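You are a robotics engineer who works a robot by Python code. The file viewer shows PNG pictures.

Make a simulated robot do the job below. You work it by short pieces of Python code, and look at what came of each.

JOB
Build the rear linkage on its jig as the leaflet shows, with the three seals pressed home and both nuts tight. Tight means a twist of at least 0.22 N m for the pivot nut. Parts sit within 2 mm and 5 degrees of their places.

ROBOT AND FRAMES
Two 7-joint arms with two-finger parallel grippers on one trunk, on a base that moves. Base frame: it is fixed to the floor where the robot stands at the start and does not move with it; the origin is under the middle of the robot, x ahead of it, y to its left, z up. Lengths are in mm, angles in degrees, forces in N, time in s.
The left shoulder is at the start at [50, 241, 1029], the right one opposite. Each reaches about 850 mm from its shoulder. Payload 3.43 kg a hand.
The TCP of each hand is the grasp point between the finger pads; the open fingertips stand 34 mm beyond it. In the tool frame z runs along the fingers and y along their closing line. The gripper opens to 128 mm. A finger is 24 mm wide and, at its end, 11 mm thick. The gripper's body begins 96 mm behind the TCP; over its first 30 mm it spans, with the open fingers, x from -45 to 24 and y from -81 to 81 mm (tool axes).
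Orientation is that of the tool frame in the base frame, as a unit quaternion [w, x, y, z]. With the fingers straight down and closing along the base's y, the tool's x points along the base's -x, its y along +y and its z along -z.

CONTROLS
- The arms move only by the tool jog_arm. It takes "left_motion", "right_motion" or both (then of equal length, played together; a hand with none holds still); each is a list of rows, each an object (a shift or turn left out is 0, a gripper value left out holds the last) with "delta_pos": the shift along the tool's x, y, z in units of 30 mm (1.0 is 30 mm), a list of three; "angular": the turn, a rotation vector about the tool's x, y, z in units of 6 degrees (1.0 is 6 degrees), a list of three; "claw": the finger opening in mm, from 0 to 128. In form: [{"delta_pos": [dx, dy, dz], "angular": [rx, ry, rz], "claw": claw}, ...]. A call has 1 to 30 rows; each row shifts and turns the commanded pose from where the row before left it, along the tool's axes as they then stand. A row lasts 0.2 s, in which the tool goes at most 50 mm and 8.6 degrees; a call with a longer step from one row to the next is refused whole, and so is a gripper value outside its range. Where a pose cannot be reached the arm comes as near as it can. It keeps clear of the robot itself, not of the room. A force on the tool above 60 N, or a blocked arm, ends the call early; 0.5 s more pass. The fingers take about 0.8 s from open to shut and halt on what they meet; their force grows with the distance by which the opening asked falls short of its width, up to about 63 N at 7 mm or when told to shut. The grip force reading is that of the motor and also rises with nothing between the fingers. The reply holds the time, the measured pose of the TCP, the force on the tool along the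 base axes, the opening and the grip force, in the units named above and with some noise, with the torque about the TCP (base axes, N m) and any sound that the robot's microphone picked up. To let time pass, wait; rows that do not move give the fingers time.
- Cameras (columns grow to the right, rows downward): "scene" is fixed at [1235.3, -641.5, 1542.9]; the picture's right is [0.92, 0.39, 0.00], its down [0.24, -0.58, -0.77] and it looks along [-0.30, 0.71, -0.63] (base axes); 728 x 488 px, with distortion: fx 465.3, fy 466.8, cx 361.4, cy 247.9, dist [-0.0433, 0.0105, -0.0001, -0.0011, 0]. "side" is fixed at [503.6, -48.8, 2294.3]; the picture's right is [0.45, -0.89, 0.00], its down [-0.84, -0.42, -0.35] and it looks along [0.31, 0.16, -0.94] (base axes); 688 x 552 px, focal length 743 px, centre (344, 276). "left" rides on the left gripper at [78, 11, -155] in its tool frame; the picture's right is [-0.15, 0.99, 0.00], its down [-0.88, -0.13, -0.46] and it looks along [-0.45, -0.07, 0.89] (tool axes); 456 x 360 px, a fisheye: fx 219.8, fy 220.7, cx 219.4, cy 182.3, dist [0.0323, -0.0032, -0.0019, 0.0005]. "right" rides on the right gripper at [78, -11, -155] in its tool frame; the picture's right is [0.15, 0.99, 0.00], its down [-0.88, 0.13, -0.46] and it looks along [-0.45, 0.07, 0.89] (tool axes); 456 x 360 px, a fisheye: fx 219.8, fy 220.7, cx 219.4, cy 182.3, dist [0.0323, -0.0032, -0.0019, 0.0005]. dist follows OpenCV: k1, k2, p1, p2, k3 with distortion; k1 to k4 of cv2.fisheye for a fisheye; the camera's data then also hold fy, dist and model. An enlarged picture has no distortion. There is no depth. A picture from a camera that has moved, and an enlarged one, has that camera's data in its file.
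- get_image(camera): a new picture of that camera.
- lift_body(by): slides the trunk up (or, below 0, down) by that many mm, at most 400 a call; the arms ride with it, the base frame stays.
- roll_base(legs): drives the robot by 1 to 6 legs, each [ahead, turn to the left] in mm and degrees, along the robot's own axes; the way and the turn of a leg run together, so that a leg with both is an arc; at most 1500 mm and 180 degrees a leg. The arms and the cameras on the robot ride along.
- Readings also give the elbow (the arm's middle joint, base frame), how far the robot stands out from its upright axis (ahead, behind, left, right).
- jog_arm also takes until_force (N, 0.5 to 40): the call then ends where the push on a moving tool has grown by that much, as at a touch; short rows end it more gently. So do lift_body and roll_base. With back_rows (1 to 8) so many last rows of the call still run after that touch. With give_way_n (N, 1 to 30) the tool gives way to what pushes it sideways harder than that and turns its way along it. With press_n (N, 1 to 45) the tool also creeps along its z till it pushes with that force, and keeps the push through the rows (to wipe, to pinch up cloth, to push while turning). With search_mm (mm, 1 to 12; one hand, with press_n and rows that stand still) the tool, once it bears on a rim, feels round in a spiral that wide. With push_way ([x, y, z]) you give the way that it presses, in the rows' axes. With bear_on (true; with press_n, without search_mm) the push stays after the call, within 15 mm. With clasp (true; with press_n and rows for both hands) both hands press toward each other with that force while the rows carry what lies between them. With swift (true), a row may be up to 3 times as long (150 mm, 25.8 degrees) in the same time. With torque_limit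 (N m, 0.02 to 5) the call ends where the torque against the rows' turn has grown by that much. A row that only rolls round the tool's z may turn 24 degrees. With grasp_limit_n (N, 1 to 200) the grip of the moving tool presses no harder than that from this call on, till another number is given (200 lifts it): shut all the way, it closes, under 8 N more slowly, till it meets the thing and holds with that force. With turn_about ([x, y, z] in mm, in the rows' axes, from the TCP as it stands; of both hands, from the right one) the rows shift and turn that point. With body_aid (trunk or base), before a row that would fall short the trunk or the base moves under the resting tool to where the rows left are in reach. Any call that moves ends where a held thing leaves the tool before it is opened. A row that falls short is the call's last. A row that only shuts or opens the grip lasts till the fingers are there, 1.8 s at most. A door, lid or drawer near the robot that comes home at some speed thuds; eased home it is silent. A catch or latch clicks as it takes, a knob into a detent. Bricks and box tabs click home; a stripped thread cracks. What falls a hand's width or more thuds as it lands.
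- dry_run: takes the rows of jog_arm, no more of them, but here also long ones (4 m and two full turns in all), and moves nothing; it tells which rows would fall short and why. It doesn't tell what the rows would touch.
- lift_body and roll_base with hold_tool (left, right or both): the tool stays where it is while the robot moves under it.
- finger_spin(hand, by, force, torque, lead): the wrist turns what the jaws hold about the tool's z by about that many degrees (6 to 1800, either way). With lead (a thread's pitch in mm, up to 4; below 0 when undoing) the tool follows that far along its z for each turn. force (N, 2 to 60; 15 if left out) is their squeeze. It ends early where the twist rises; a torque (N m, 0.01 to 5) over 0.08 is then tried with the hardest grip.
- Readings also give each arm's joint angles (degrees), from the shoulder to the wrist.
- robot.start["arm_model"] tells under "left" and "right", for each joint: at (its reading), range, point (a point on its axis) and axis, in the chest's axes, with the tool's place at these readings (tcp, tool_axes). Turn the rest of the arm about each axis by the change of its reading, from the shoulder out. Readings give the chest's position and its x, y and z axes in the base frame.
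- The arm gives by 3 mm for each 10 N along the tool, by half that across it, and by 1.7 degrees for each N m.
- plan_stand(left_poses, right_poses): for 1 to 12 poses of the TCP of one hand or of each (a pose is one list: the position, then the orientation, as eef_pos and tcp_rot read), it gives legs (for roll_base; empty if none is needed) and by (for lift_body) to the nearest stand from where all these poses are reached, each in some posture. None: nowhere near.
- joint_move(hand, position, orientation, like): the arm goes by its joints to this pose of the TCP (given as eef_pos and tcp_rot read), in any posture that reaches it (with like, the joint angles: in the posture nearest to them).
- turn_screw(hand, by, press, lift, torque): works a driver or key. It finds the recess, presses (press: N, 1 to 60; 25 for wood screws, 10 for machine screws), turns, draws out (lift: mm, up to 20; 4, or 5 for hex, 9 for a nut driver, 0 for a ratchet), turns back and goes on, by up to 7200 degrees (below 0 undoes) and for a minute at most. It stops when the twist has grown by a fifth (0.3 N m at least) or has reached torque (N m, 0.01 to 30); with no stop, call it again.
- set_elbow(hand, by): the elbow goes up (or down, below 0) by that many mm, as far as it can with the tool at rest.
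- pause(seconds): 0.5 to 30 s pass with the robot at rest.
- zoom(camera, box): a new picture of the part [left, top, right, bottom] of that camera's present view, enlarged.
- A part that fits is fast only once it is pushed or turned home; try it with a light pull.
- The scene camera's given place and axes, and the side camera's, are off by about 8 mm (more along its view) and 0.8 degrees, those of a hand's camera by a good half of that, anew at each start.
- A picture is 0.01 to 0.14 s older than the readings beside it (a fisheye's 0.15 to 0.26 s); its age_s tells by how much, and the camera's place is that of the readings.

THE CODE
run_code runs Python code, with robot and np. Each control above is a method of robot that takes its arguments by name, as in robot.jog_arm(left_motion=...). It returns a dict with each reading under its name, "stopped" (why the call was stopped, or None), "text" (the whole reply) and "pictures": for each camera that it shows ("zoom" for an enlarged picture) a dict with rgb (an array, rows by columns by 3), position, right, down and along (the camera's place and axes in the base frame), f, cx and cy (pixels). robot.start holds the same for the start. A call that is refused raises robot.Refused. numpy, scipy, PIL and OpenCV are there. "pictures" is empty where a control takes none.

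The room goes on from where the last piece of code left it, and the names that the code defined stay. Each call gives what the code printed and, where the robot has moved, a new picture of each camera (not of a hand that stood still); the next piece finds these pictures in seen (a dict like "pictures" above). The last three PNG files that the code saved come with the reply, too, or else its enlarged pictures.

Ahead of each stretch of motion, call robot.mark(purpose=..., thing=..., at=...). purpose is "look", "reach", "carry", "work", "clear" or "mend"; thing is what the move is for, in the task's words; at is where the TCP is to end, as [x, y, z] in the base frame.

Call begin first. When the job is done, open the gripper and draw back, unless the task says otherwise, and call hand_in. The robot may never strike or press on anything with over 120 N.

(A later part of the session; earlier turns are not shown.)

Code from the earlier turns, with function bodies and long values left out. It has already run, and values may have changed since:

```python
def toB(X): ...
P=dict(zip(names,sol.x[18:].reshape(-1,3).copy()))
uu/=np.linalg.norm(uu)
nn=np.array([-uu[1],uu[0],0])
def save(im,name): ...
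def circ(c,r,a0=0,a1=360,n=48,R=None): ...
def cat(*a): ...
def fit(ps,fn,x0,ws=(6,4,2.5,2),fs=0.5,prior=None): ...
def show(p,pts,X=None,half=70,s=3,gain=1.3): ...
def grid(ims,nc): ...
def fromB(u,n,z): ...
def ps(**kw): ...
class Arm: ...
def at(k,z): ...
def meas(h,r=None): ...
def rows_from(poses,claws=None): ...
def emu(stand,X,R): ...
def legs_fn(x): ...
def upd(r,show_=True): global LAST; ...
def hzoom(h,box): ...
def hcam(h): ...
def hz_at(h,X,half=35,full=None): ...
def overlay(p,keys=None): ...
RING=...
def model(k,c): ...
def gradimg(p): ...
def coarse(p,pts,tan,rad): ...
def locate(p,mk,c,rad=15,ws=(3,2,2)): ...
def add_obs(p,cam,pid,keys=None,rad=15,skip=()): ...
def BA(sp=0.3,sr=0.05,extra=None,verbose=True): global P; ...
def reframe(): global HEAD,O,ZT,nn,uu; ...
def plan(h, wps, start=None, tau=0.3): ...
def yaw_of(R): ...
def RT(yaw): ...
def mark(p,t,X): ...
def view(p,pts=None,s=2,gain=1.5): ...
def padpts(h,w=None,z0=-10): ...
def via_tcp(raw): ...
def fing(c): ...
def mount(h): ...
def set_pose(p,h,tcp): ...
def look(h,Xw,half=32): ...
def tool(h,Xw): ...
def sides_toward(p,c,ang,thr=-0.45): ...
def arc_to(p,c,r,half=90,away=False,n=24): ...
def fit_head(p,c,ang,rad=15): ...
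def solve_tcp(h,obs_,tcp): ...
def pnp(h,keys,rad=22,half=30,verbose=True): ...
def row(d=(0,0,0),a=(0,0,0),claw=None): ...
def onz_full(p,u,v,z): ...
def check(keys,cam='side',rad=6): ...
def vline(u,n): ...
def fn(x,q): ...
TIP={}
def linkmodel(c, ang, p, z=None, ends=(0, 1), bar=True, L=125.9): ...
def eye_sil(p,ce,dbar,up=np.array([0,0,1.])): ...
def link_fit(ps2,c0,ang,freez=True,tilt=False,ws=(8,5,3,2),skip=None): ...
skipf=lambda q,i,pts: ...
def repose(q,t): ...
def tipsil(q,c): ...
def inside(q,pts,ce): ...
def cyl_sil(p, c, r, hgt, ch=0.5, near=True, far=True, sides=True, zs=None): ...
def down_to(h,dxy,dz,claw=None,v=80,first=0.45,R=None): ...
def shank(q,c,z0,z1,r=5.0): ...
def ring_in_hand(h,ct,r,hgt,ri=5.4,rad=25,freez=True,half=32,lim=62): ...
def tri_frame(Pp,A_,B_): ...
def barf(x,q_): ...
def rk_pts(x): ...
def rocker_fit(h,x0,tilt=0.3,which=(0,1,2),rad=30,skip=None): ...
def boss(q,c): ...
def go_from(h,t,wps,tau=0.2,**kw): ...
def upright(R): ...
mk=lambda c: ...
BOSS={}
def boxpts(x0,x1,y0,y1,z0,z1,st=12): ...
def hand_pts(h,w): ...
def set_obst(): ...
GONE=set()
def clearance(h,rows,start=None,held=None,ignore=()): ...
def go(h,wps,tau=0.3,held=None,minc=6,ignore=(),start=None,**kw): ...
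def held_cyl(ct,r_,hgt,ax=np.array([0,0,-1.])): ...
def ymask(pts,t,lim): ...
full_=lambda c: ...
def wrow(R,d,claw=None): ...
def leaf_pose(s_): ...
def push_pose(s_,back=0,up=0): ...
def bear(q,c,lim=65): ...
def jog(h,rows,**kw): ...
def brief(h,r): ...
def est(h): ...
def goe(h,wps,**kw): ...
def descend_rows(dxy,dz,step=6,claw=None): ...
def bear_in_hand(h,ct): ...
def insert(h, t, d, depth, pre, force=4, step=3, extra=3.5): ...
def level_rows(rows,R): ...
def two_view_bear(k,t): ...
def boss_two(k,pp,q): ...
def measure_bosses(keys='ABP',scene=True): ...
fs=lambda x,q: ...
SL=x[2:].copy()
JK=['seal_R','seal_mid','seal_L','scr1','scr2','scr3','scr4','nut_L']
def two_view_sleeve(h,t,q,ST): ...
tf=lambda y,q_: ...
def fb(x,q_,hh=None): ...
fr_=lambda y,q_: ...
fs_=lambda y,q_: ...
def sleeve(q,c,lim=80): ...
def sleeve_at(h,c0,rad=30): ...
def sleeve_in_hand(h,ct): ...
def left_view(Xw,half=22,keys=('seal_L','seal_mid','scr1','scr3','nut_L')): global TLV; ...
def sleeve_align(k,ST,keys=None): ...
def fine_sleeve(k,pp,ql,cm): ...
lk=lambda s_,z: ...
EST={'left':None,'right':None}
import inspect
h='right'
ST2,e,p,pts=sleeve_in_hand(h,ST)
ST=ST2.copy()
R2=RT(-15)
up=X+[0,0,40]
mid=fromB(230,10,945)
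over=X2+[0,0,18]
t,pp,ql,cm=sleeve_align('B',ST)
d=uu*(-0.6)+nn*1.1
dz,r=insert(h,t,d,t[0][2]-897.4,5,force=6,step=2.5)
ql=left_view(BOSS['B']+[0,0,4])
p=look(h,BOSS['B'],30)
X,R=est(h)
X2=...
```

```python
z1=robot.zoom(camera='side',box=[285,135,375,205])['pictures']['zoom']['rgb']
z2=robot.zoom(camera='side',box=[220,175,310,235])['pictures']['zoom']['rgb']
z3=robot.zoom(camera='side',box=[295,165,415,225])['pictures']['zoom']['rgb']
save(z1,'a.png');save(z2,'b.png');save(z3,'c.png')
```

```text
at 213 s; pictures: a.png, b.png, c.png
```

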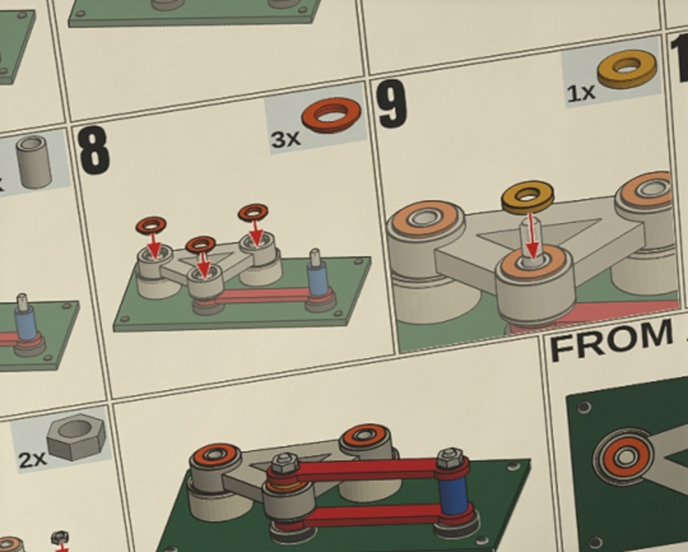

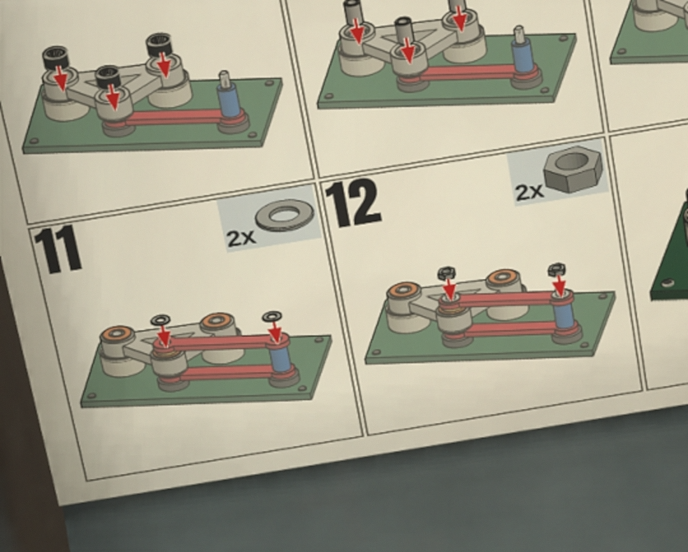

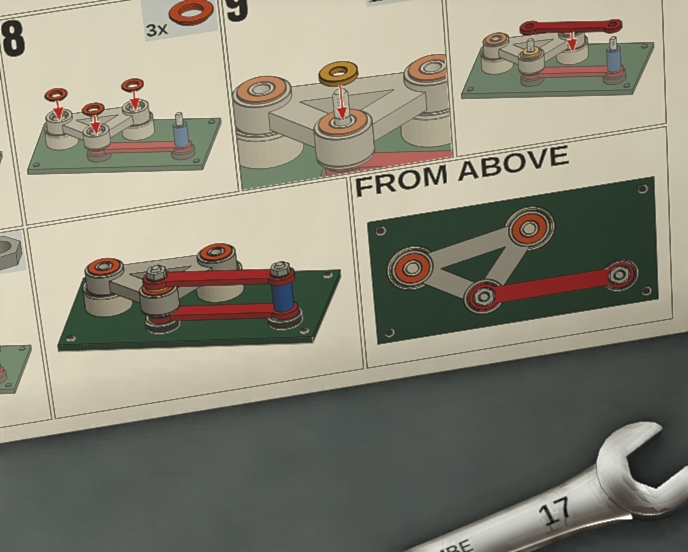

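```python
X,R=est(h); mark('clear','third steel sleeve',X+[0,0,30])
r=jog(h,[row(claw=28)],grasp_limit_n=200)
X2=np.r_[P['seal_R'][:2],853]
mark('reach','first orange seal',X2)
r=goe(h,[dict(X=X+[0,0,40],R=R,v=120,claw=28),dict(X=fromB(160,-10,945),R=RT(-22),v=220,claw=40),dict(X=X2+[0,0,40],R=RT(-30),v=200,claw=46),dict(X=X2,R=RT(-30),v=90)],minc=5)
p=look(h,P['seal_R'],36); c,e,fr=locate(p,lambda c:model('seal_R',c),P['seal_R'],25); print(tool(h,c),e,fr,RING)
ql=left_view(BOSS['B']+[0,0,2])
save(grid([view(p,model('seal_R',c)[0],1),ql['rgb']],2),'a.png')
```

```text
t 213.4 right B [ 13.42  32.92 897.7 ] yaw -15.0 z [0.07 0.25] F [0.6, -1.0, 2.7] T [-0.06, -0.02, -0.01] w 27.9 g 0.1 q [ 105    8 -102   89  -75   80  -82] 
clear {'bench': (19.6, 13), 'boltQ': (22.8, 7), 'spacer': (32.0, 8), 'bossB': (0.0, 0)}
t 216.3 right B [181.29 -87.26 854.9 ] yaw -30.3 z [-0.09 -0.35] F [-0.8, 0.4, -0.4] T [-0.03, -0.02, 0.0] w 46.0 g 0.1 q [ 109   40 -111  135  -85   74  -54] 
[-1.51  1.97 48.99] 0.5334274462450107 0.9875 {'cup': (23.55,), 'seal': (16.05, 8.8), 'rk': (18.95, 13.2), 'gold': (12.53,), 'wash': (10.6,), 'spacer': (9.93, 5.4), 'bear': (8.7,), 'sleeve': (7.97,), 'link': (13.97, 5.4), 'scr': (4.3,)}
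at 216 s; pictures: scene, right, side, a.png
```

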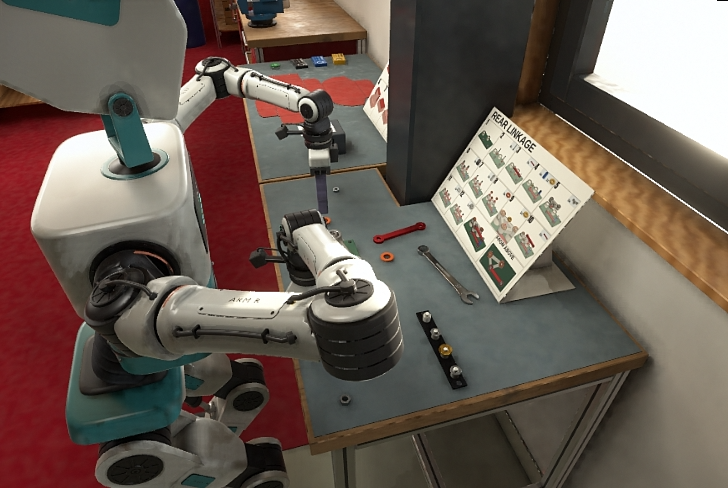

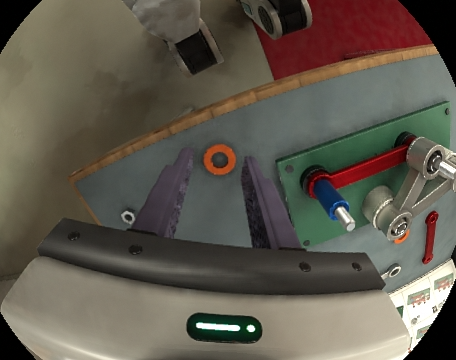

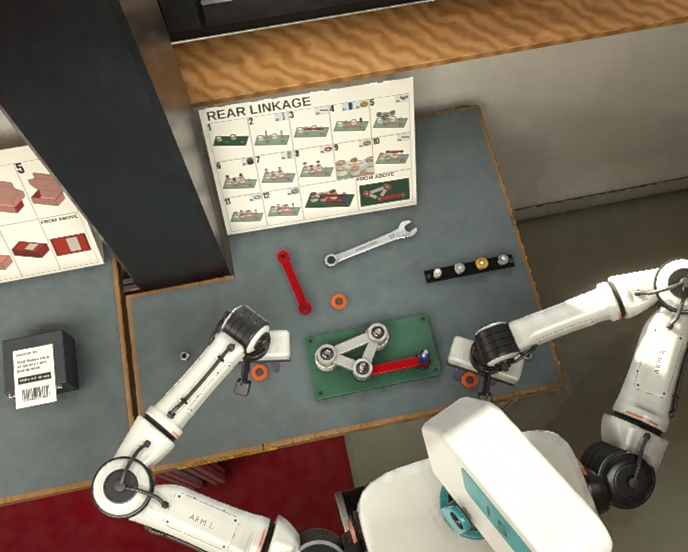

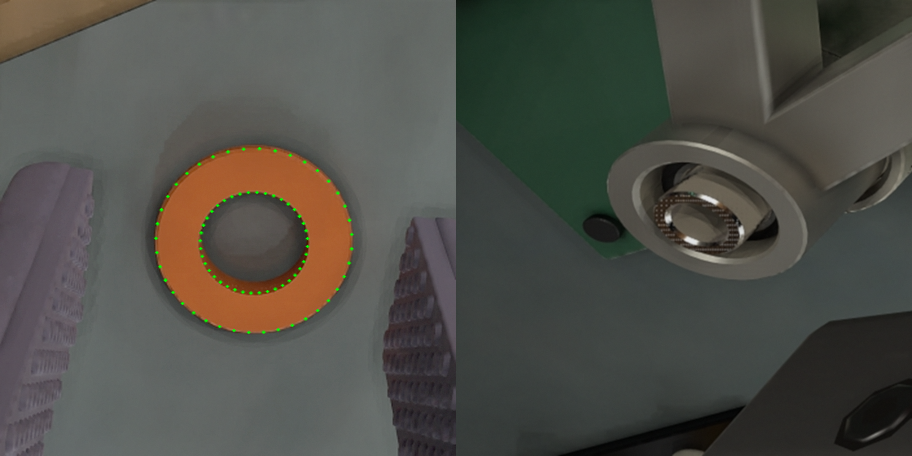

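```python
def seal_m(q,c): return cat(arc_to(q,c-[0,0,0.2],16.05,75,True,30),arc_to(q,c-[0,0,1.4],16.05,70,False,30),circ(c,8.8,n=40))
x,e,n=fit(p,lambda x,q:seal_m(q,x),c,ws=(3,2,2)); print('free',tool(h,x),e)
x2,e,n=fit(p,lambda x,q:model('seal_R',x),c,ws=(3,2,2)); print('free flat',tool(h,x2),e)
t,_=pnp(h,['seal_R','scr2','scr4','scr3','nut_R','scr1']); print(t[1].T@(P['seal_R']-t[0]))
ims=[view(p,seal_m(p,x)[0],1)]
for k in 'BA':
    ql=left_view(BOSS[k]+[0,0,2]); 
    f=lambda x,q:cat(arc_to(q,x[:3],19-0.0,80,False,30) if False else circ(x[:3],14.1,n=30))
    y,e,n=fit(ql,lambda y,q:cat(arc_to(q,np.r_[y[:2],863.45],14.1,170,False,30)),BOSS[k][:2],ws=(4,3,2))
    best=[]
    for z0 in (865,866,867,868):
        z,e2,n=fit(ql,lambda z,q:cat(circ(np.r_[y,z[0]],5.9,n=24),circ(np.r_[y,z[0]],7.97,n=24)),np.array([z0],float),ws=(3,2,2)); best.append((round(z[0],2),round(e2,2)))
    print(k,toB(np.r_[y,0])-toB(BOSS[k]),e,best)
    ims.append(view(ql,np.vstack([circ(np.r_[y,866],7.97,n=24)[0],circ(np.r_[y,863.45],14.1,n=24)[0]]),1))
save(grid(ims,3),'a.png')
```

```text
free [-0.9   1.87 47.26] 0.22667285978173654
free flat [-0.87  1.86 47.34] 0.2627517007324446
pnp 1 [ 905.1  -140.22  851.44] d [-0.9  -2.42 -3.46 -0.08 -0.04  0.07] sd [1.59 3.68 2.84 0.27 0.25 0.24] max px 0.0 z [ -0.05  -0.44 -57.3 ]
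[-1.57  0.12 45.54]
B [   0.02    0.86 -863.47] 0.35735691202439623 [(np.float64(864.89), 0.87), (np.float64(865.87), 0.75), (np.float64(867.16), 0.75), (np.float64(868.1), 1.02)]
A [   0.74   -0.04 -863.51] 0.1381860916641203 [(np.float64(864.99), 0.51), (np.float64(866.16), 0.83), (np.float64(866.43), 0.59), (np.float64(867.83), 0.72)]
at 216 s; pictures: a.png
```

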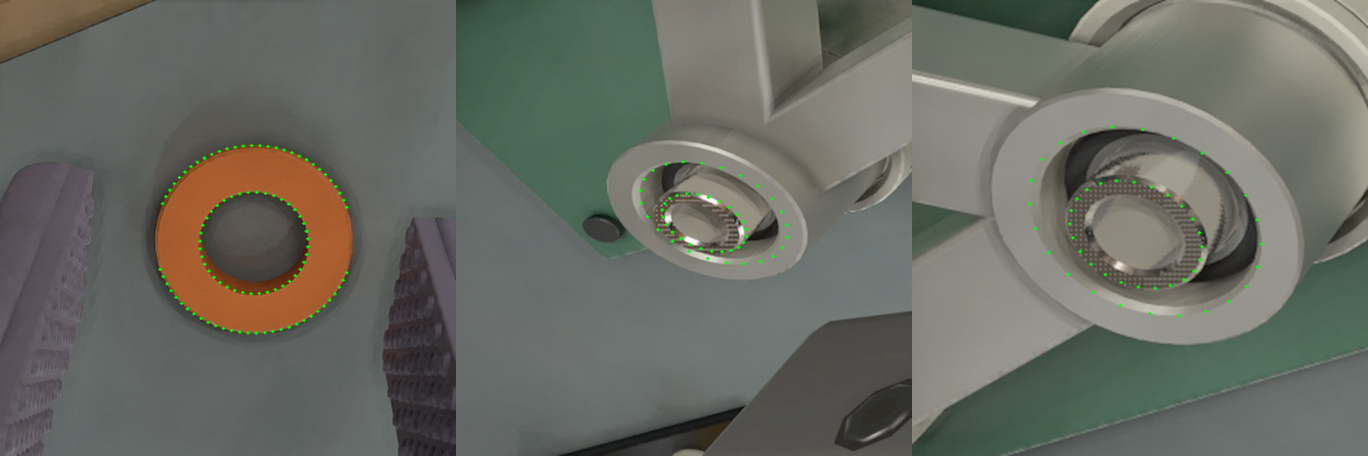

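```python
EST[h]=None; X,R=meas(h); mark('reach','first orange seal',X+R@np.array([-1,1.9,18.5]))
r=jog(h,descend_rows((-1.0,1.9),18.5,claw=40)+[row(claw=0)],grasp_limit_n=30)
def seal_in_hand(h,ct,half=34):
    X,R=meas(h); c0=X+R@ct; p=look(h,c0,half)
    mk=lambda c:cat(arc_to(p,c-[0,0,0.2],16.05,55,True,26),arc_to(p,c-[0,0,1.4],16.05,55,False,26),circ(c,8.8,n=40))
    c,e,fr=locate(p,mk,c0,20,ws=(4,3,2))
    x,e2,n=fit(p,lambda x,q:mk(x),c,ws=(3,2,2),prior=lambda y:[(y[2]-c0[2])/4])
    return tool(h,x),e2,p,mk(x)[0]
CT,e,p,pts=seal_in_hand(h,np.array([0,0,29.5])); print(CT,e); save(view(p,pts,1),'a.png')
```

```text
t 218.6 right B [180.87 -86.67 835.6 ] yaw -30.2 z [-0.21 -0.25] F [0.6, 0.7, -0.4] T [0.02, -0.04, -0.01] w 30.8 g 30.6 q [ 106   39 -113  135  -89   72  -53] 
[ 0.96 -0.11 26.87] 0.1706410346664955
at 219 s; pictures: scene, right, side, a.png
```

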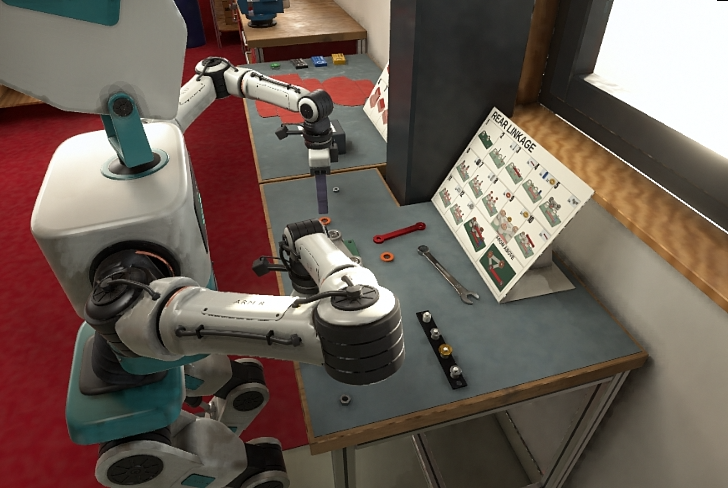

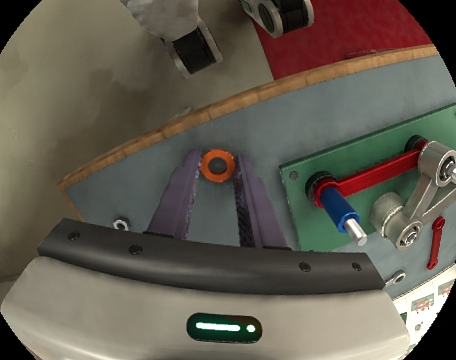

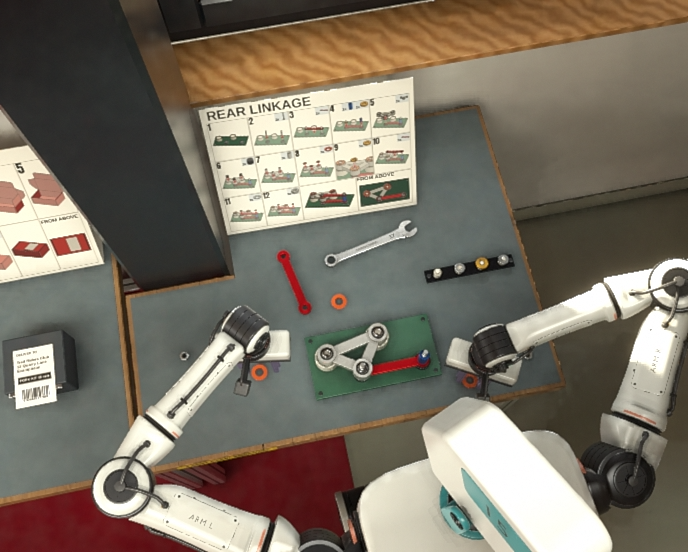

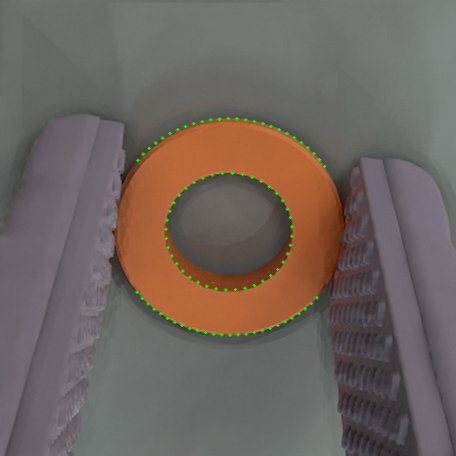

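```python
JK=[k for k in JK if k!='seal_R']
X,R=est(h); R2=RT(-15); CT=np.array([0.5,0,28.]); X2=np.r_[BOSS['P'][:2],0]-R2@CT; X2[2]=934
mark('carry','first orange seal',np.r_[X2[:2],898])
r=goe(h,[dict(X=X+[0,0,60],R=R,v=140),dict(X=fromB(150,-80,950),R=RT(-27),v=200),dict(X=X2+uu*30+[0,0,14],R=R2,v=200),dict(X=X2,R=R2,v=70)],held=held_cyl(CT,16,6),minc=3)
t,_=pnp(h,JK); CT,e,p,pts=seal_in_hand(h,CT); print(CT,e)
cm=t[0]+t[1]@CT; print('seal',toB(cm),'boss',toB(BOSS['P']))
ql=left_view(cm-[0,0,3],26); pp=repose(p,t)
save(grid([view(pp,np.vstack([circ(cm,16.05,n=40)[0],circ(cm,8.8,n=40)[0],circ(TIP['sockP'],4.5,n=16)[0]]),1),view(ql,np.vstack([circ(cm,16.05,n=40)[0],circ(TIP['sockP'],4.5,n=16)[0]]),1)],2),'a.png')
```

```text
clear {'bench': (2.6, 0), 'boltP': (7.3, 13), 'boltQ': (23.1, 7)}
t 221.5 right B [-29.39 -32.56 931.8 ] yaw -14.8 z [0.34 0.07] F [0.1, 0.2, 0.0] T [0.01, 0.03, 0.01] w 30.8 g 29.7 q [111   1 -98  93 -70  82 -72] 
pnp 7 [817.3   59.61 931.  ] d [-0.5  -1.59 -0.8  -0.26 -0.26 -0.15] sd [0.25 0.37 0.24 0.1  0.1  0.05] max px 29.5 z [  0.59  -0.19 -57.3 ]
[ 1.27 -0.17 26.04] 0.27218307034281014
seal [-28.38 -35.05 904.95] boss [-30.24 -32.88 863.43]
at 222 s; pictures: scene, right, side, a.png
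```

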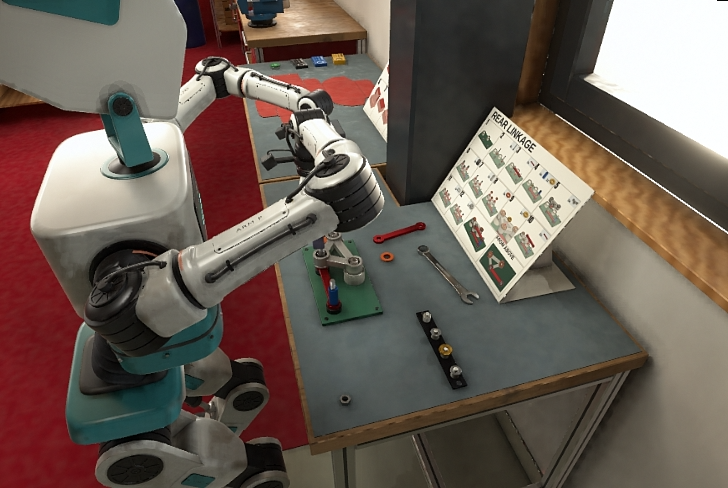

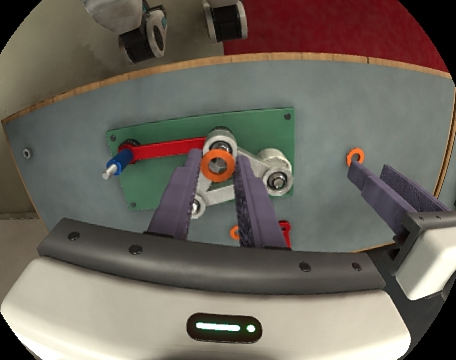

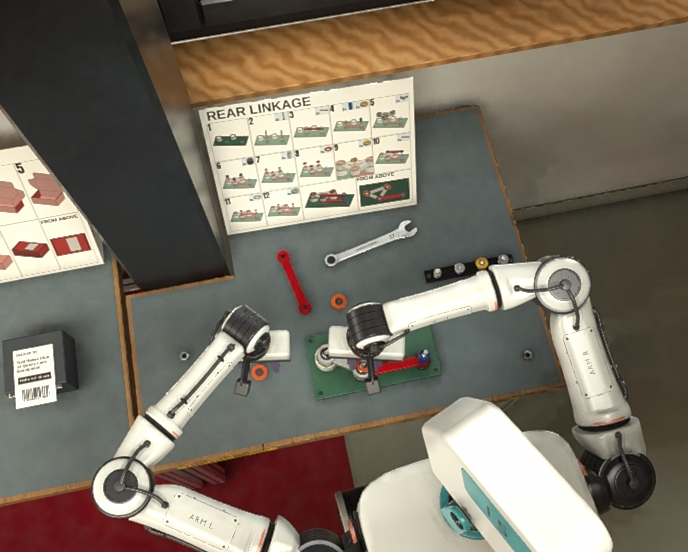

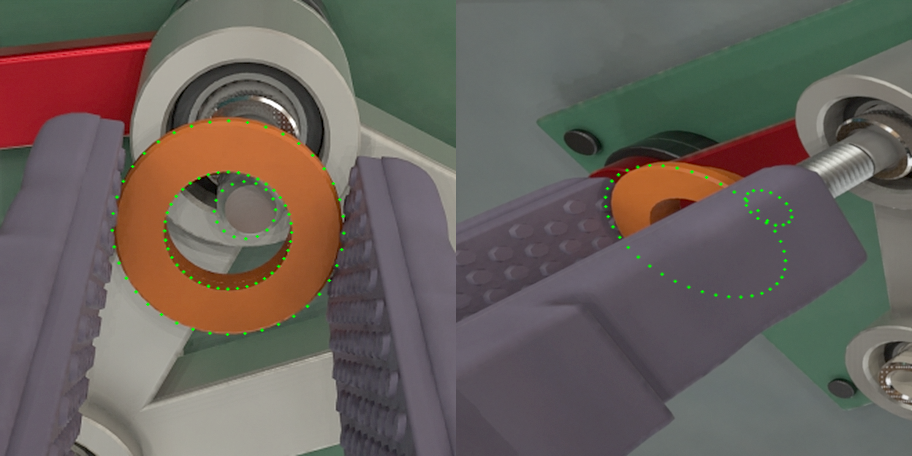

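```python
t,ims=pnp(h,['seal_L','scr1','scr2','scr3','scr4']); pp=repose(p,t)
def seal_fb(x,q):
    if q is pp: return cat(arc_to(q,x-[0,0,0.2],16.05,55,True,26),arc_to(q,x-[0,0,1.4],16.05,55,False,26),circ(x,8.8,n=40))
    a=circ(x-[0,0,0.3],16.05,n=72); 
    return a
save(grid(ims,5),'a.png')
```

```text
pnp 5 [817.64  58.68 931.04] d [-0.16 -2.52 -0.76  0.05 -0.2  -0.09] sd [0.28 0.36 0.18 0.13 0.12 0.04] max px 28.1 z [  0.54   0.12 -57.3 ]
at 222 s; pictures: none, as the robot has not moved
```

```python
save(grid(ims,3),'a.png'); print({k:toB(P[k]) for k in ['scr1','scr2','scr3','scr4']})
```

```text
{'scr1': array([-119.73,   55.29,  811.31]), 'scr2': array([119.8 ,  55.33, 811.31]), 'scr3': array([-119.78,  -55.29,  811.27]), 'scr4': array([119.71, -55.33, 811.3 ])}
at 222 s; pictures: a.png
```

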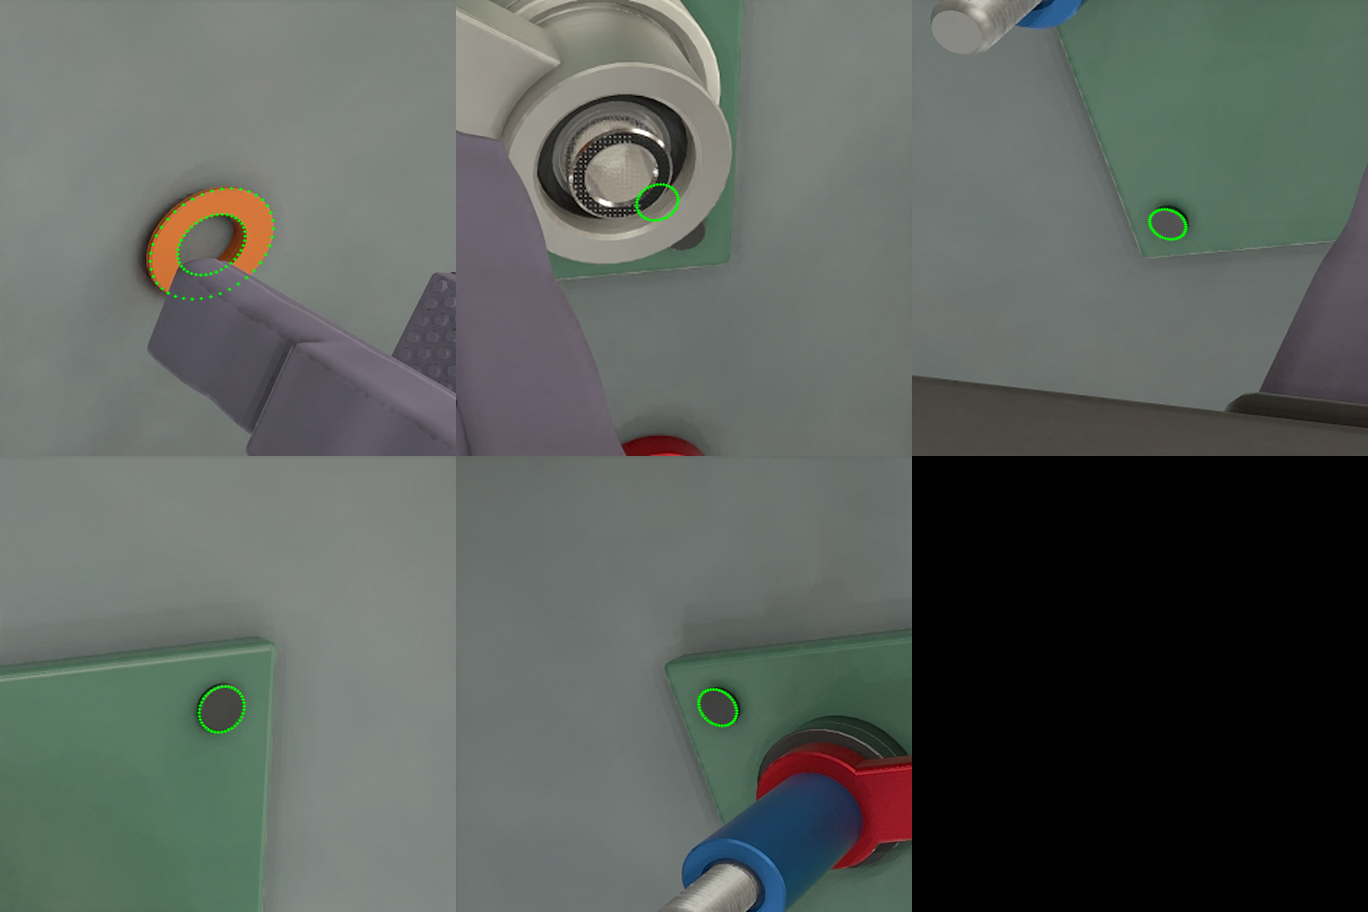

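```python
t,ims=pnp(h,['seal_L','scr2','scr3','scr4','nut_R','seal_mid']); pp=repose(p,t)
def boss_m(q,c,lim=80): return cat(arc_to(q,c,14.1,lim,False,24),arc_to(q,c-[0,0,0.0],18.6,lim,False,24))
cb,e,fr=locate(pp,lambda c:boss_m(pp,c),BOSS['P'],6); print('boss',toB(cb),e)
ct_,e,fr=locate(pp,lambda c:circ(c,3.9,n=24),TIP['sockP'],6); print('tip',toB(ct_),e)
def seal_fb(x,q):
    if q is pp: return cat(arc_to(q,x-[0,0,0.2],16.05,55,True,26),arc_to(q,x-[0,0,1.4],16.05,55,False,26),circ(x,8.8,n=40))
    d=q['position']-x; a=np.degrees(np.arctan2(d[1],d[0]))
    return cat(circ(x-[0,0,1.2],16.05,a-5,a+60,16),circ(x-[0,0,0.3],16.05,a+70,a+120,12))
cm=t[0]+t[1]@np.array([0.7,-0.15,27.5])
x,e,n=fit([pp,ql],seal_fb,cm,ws=(4,3,2)); print('seal',toB(x),e,n,'in tool',t[1].T@(x-t[0]))
save(grid([view(pp,np.vstack([seal_fb(x,pp)[0],boss_m(pp,cb)[0],circ(ct_,3.9,n=24)[0]]),1),view(ql,seal_fb(x,ql)[0],1)],2),'a.png')
```

```text
pnp 6 [817.75  58.89 930.93] d [-0.05 -2.31 -0.87 -0.06 -0.13 -0.08] sd [0.18 0.12 0.11 0.04 0.07 0.02] max px 0.7 z [  0.47   0.01 -57.3 ]
boss [-29.7  -33.08 863.43] 0.040200404077259416
tip [-30.7  -33.28 893.2 ] 0.44918907248686196
seal [-27.61 -34.71 903.79] 0.4801186131643275 115 in tool [ 0.85 -0.09 27.13]
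at 222 s; pictures: a.png
```

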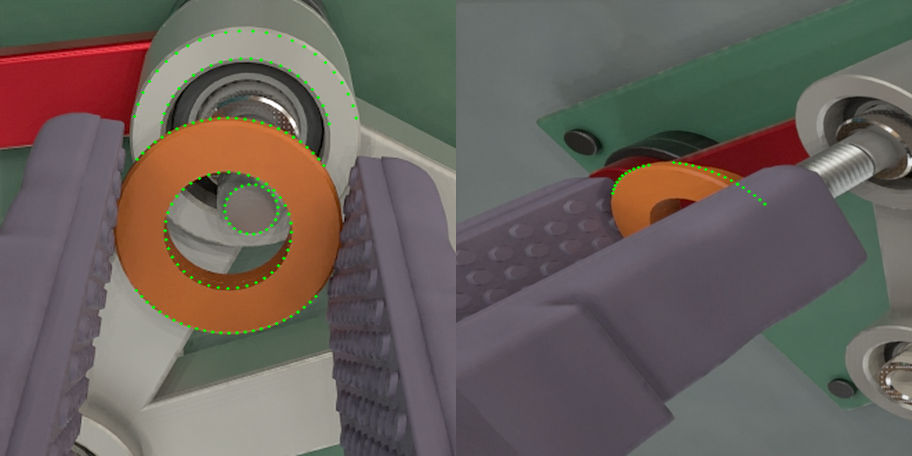

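```python
CT=t[1].T@(x-t[0]); d=np.r_[((cb+BOSS['P'])/2-x)[:2],0]; EST[h]=t; R=t[1]; dz=t[0][2]-902
rows=[wrow(R,d*0.7+[0,0,-1.5]),wrow(R,d*0.3+[0,0,-3])]+[wrow(R,[0,0,-(dz-4.5)*w]) for w in (0.25,0.3,0.3,0.15)]
r=jog(h,rows,until_force=4)
def seal_on(k,CT,keys):
    global pp,ql
    t,_=pnp(h,keys); CT2,e,p,pts=seal_in_hand(h,CT); pp=repose(p,t); cm=t[0]+t[1]@CT
    xs,e,fr=locate(pp,lambda c:seal_fb(c,pp),cm,5)
    cb,e2,fr=locate(pp,lambda c:arc_to(pp,c-[0,0,0.0],18.6,55,False,30),BOSS[k],4)
    print('seal',toB(xs),round(e,2),'free',CT2,'boss seen',toB(cb),round(e2,2),'known',toB(BOSS[k]))
    ql=left_view(BOSS[k]+[0,0,4],22)
    save(grid([show(pp,np.vstack([seal_fb(xs,pp)[0],arc_to(pp,cb,18.6,55,False,30)[0]]),xs,170,2,1.5),view(ql,np.vstack([circ(xs,16.05,n=40)[0],circ(BOSS[k],18.6,n=40)[0]]),1)],2),'a.png')
    return t,xs,cb
t,xs,cb=seal_on('P',CT,['seal_L','scr2','scr3','scr4','nut_R','seal_mid'])
```

```text
t 223.3 right B [-31.22 -32.13 904.6 ] yaw -14.8 z [0.34 0.07] F [-0.4, -0.3, -1.1] T [0.02, 0.0, 0.02] w 30.8 g 30.0 q [ 108    0 -101   94  -73   79  -71] 
pnp 6 [815.68  61.37 903.99] d [-1.32 -1.53 -0.61  0.07 -0.07 -0.08] sd [0.17 0.12 0.11 0.04 0.07 0.02] max px 1.9 z [  0.41   0.14 -57.3 ]
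seal [-30.88 -34.78 876.85] 0.25 free [ 1.15 -0.15 26.35] boss seen [-30.06 -33.77 863.43] 0.2 known [-30.24 -32.88 863.43]
at 223 s; pictures: scene, right, side, a.png
```

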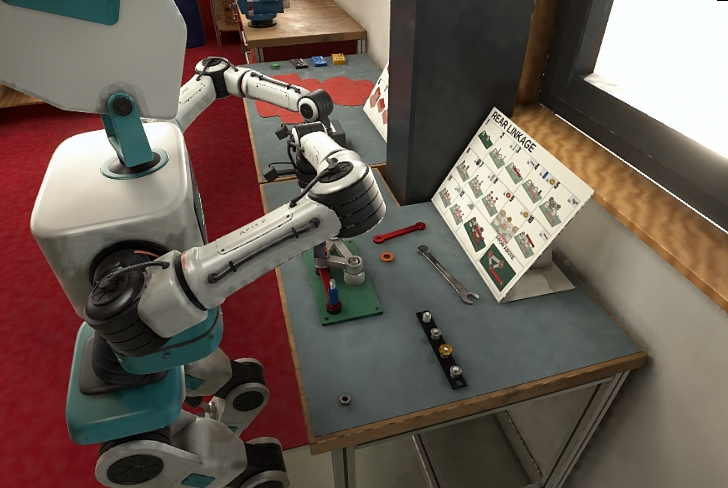

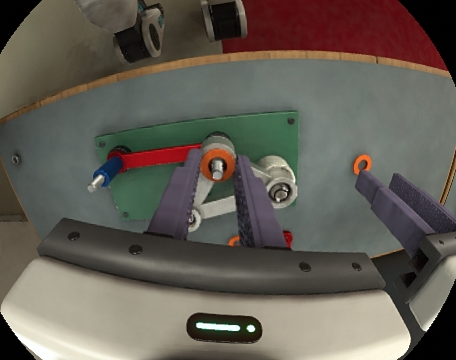

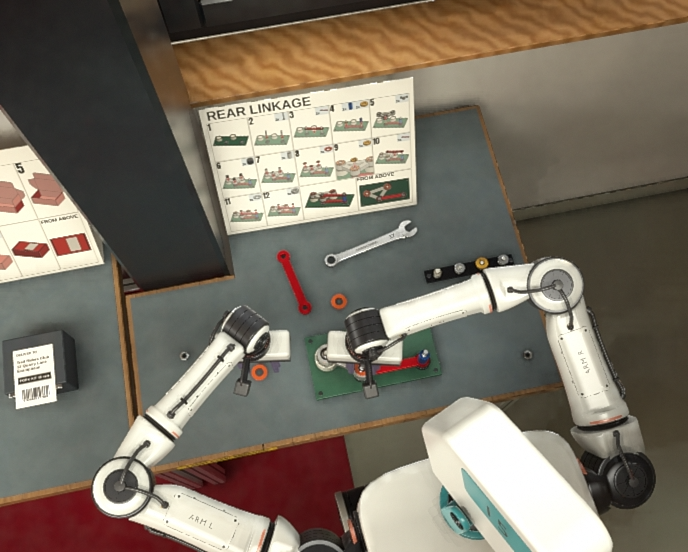

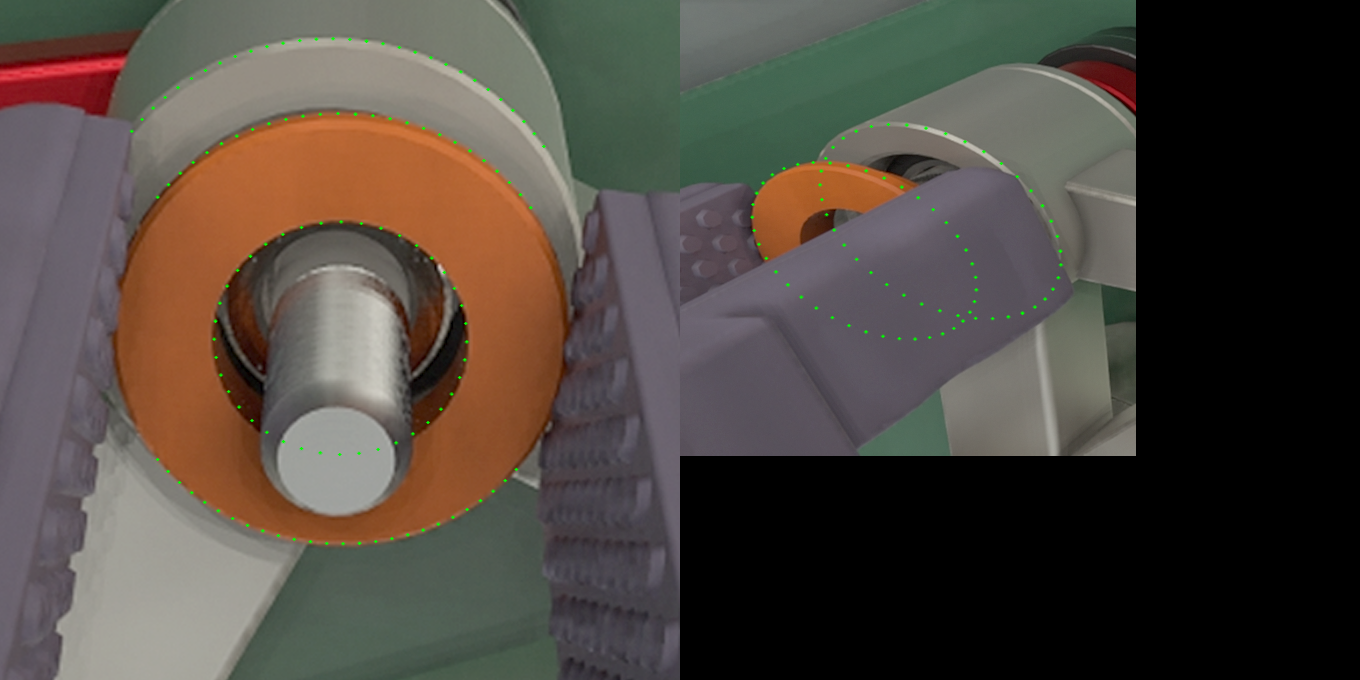

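```python
d=uu*0.8+nn*1.6; EST[h]=t; R=t[1]; z0=meas(h)[0][2]
rows=[wrow(R,d+[0,0,-0.8]),wrow(R,[0,0,-1.5])]+[wrow(R,[0,0,-1.3])]*6
r=jog(h,rows,until_force=5); print('down',z0-meas(h)[0][2],r['stopped'])
t,xs,cb=seal_on('P',CT,['seal_L','scr2','scr3','scr4','nut_R','seal_mid'])
```

```text
t 225.0 right B [-30.49 -31.05 901.1 ] yaw -14.8 z [0.34 0.07] F [0.3, -0.1, 0.8] T [0.03, 0.0, 0.0] w 30.8 g 29.7 q [ 108    0 -101   93  -73   79  -71] STOP
  > stopped in row 6 (
down 3.5 stopped in row 6 (right hand): the force on the tool changed by as much as was asked; the commanded pose now lies on the row's line, as far along as the tool got
pnp 4 [817.95  62.4  899.54] d [-0.35 -0.6  -1.56  0.04 -0.02 -0.11] sd [0.29 0.18 0.1  0.1  0.17 0.02] max px 1.1 z [  0.36   0.11 -57.3 ]
seal [-30.26 -32.4  872.4 ] 0.27 free [ 1.22 -0.18 26.21] boss seen [-29.75 -33.79 863.43] 0.27 known [-30.24 -32.88 863.43]
at 225 s; pictures: scene, side, a.png
```

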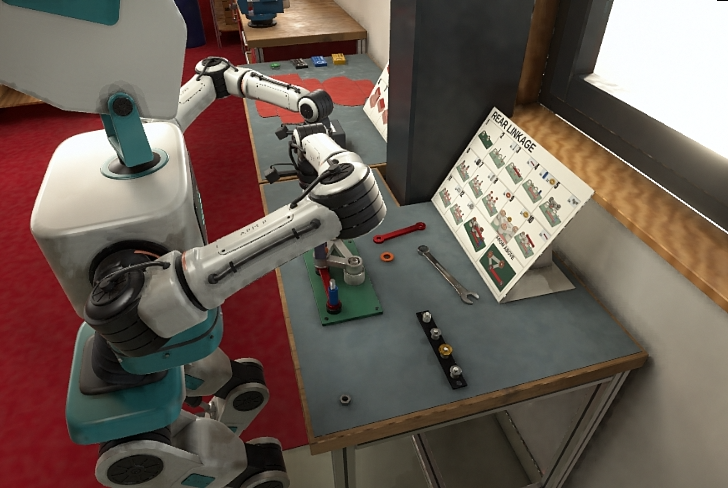

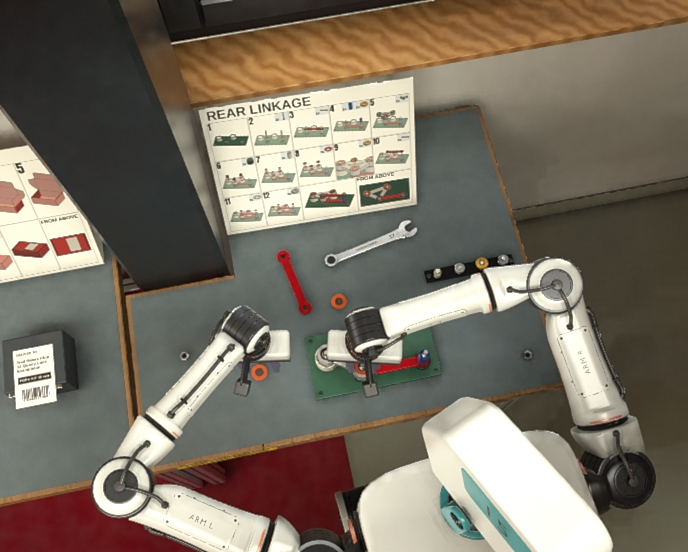

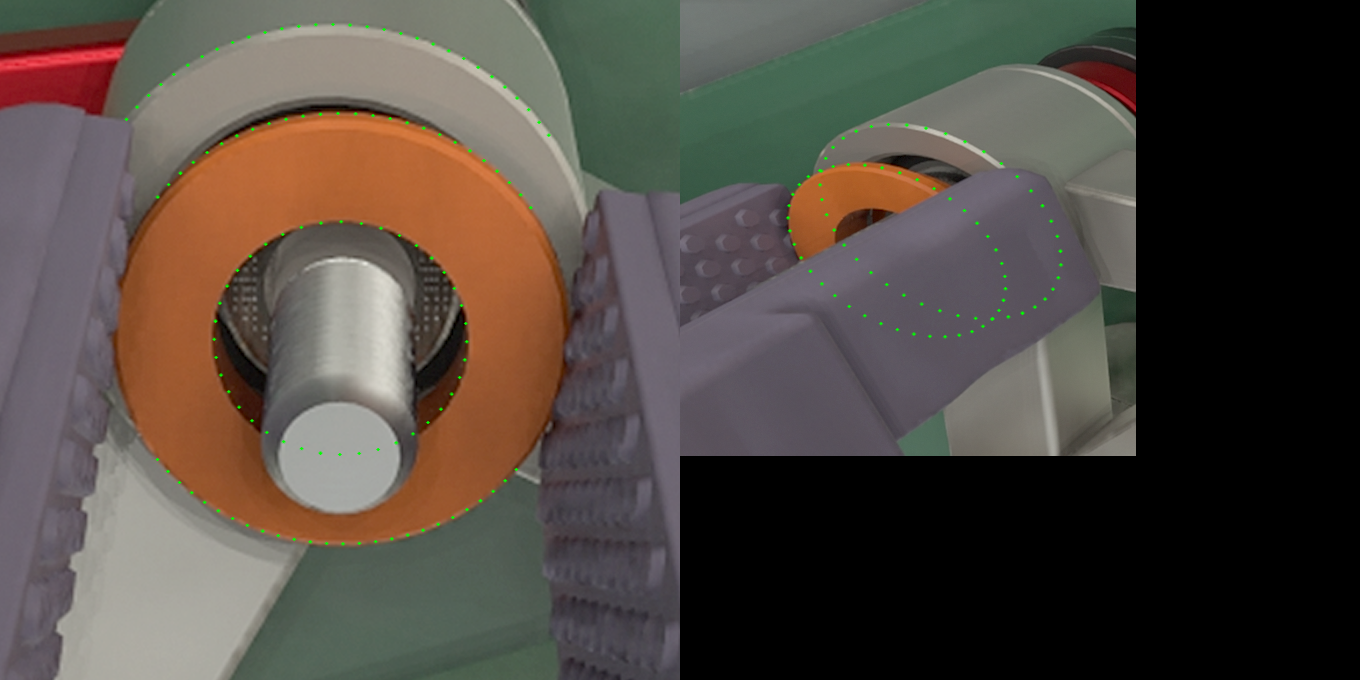

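```python
p=repose(look(h,xs-[0,0,4],16),t)
img=p['rgb']; import cv2
g=np.clip((img.astype(float)/255)**0.6*255,0,255).astype(np.uint8)
p2=dict(p); p2['rgb']=g
ctip,e,fr=locate(p,lambda c:circ(c,3.95,n=24),TIP['sockP'],0) if False else (None,0,0)
ov=np.vstack([circ(np.r_[xs[:2],866.5],8.8,n=48)[0]])
ov2=np.vstack([circ(np.r_[BOSS['P'][:2],866],8.45,n=48)[0],circ(np.r_[BOSS['P'][:2],866],5.9,n=36)[0]])
save(grid([cv2.resize(g,None,fx=2,fy=2),view(p2,ov,2),view(p2,ov2,2)],2),'a.png'); print(img.shape)
```

```text
(456, 456, 3)
at 225 s; pictures: a.png
```

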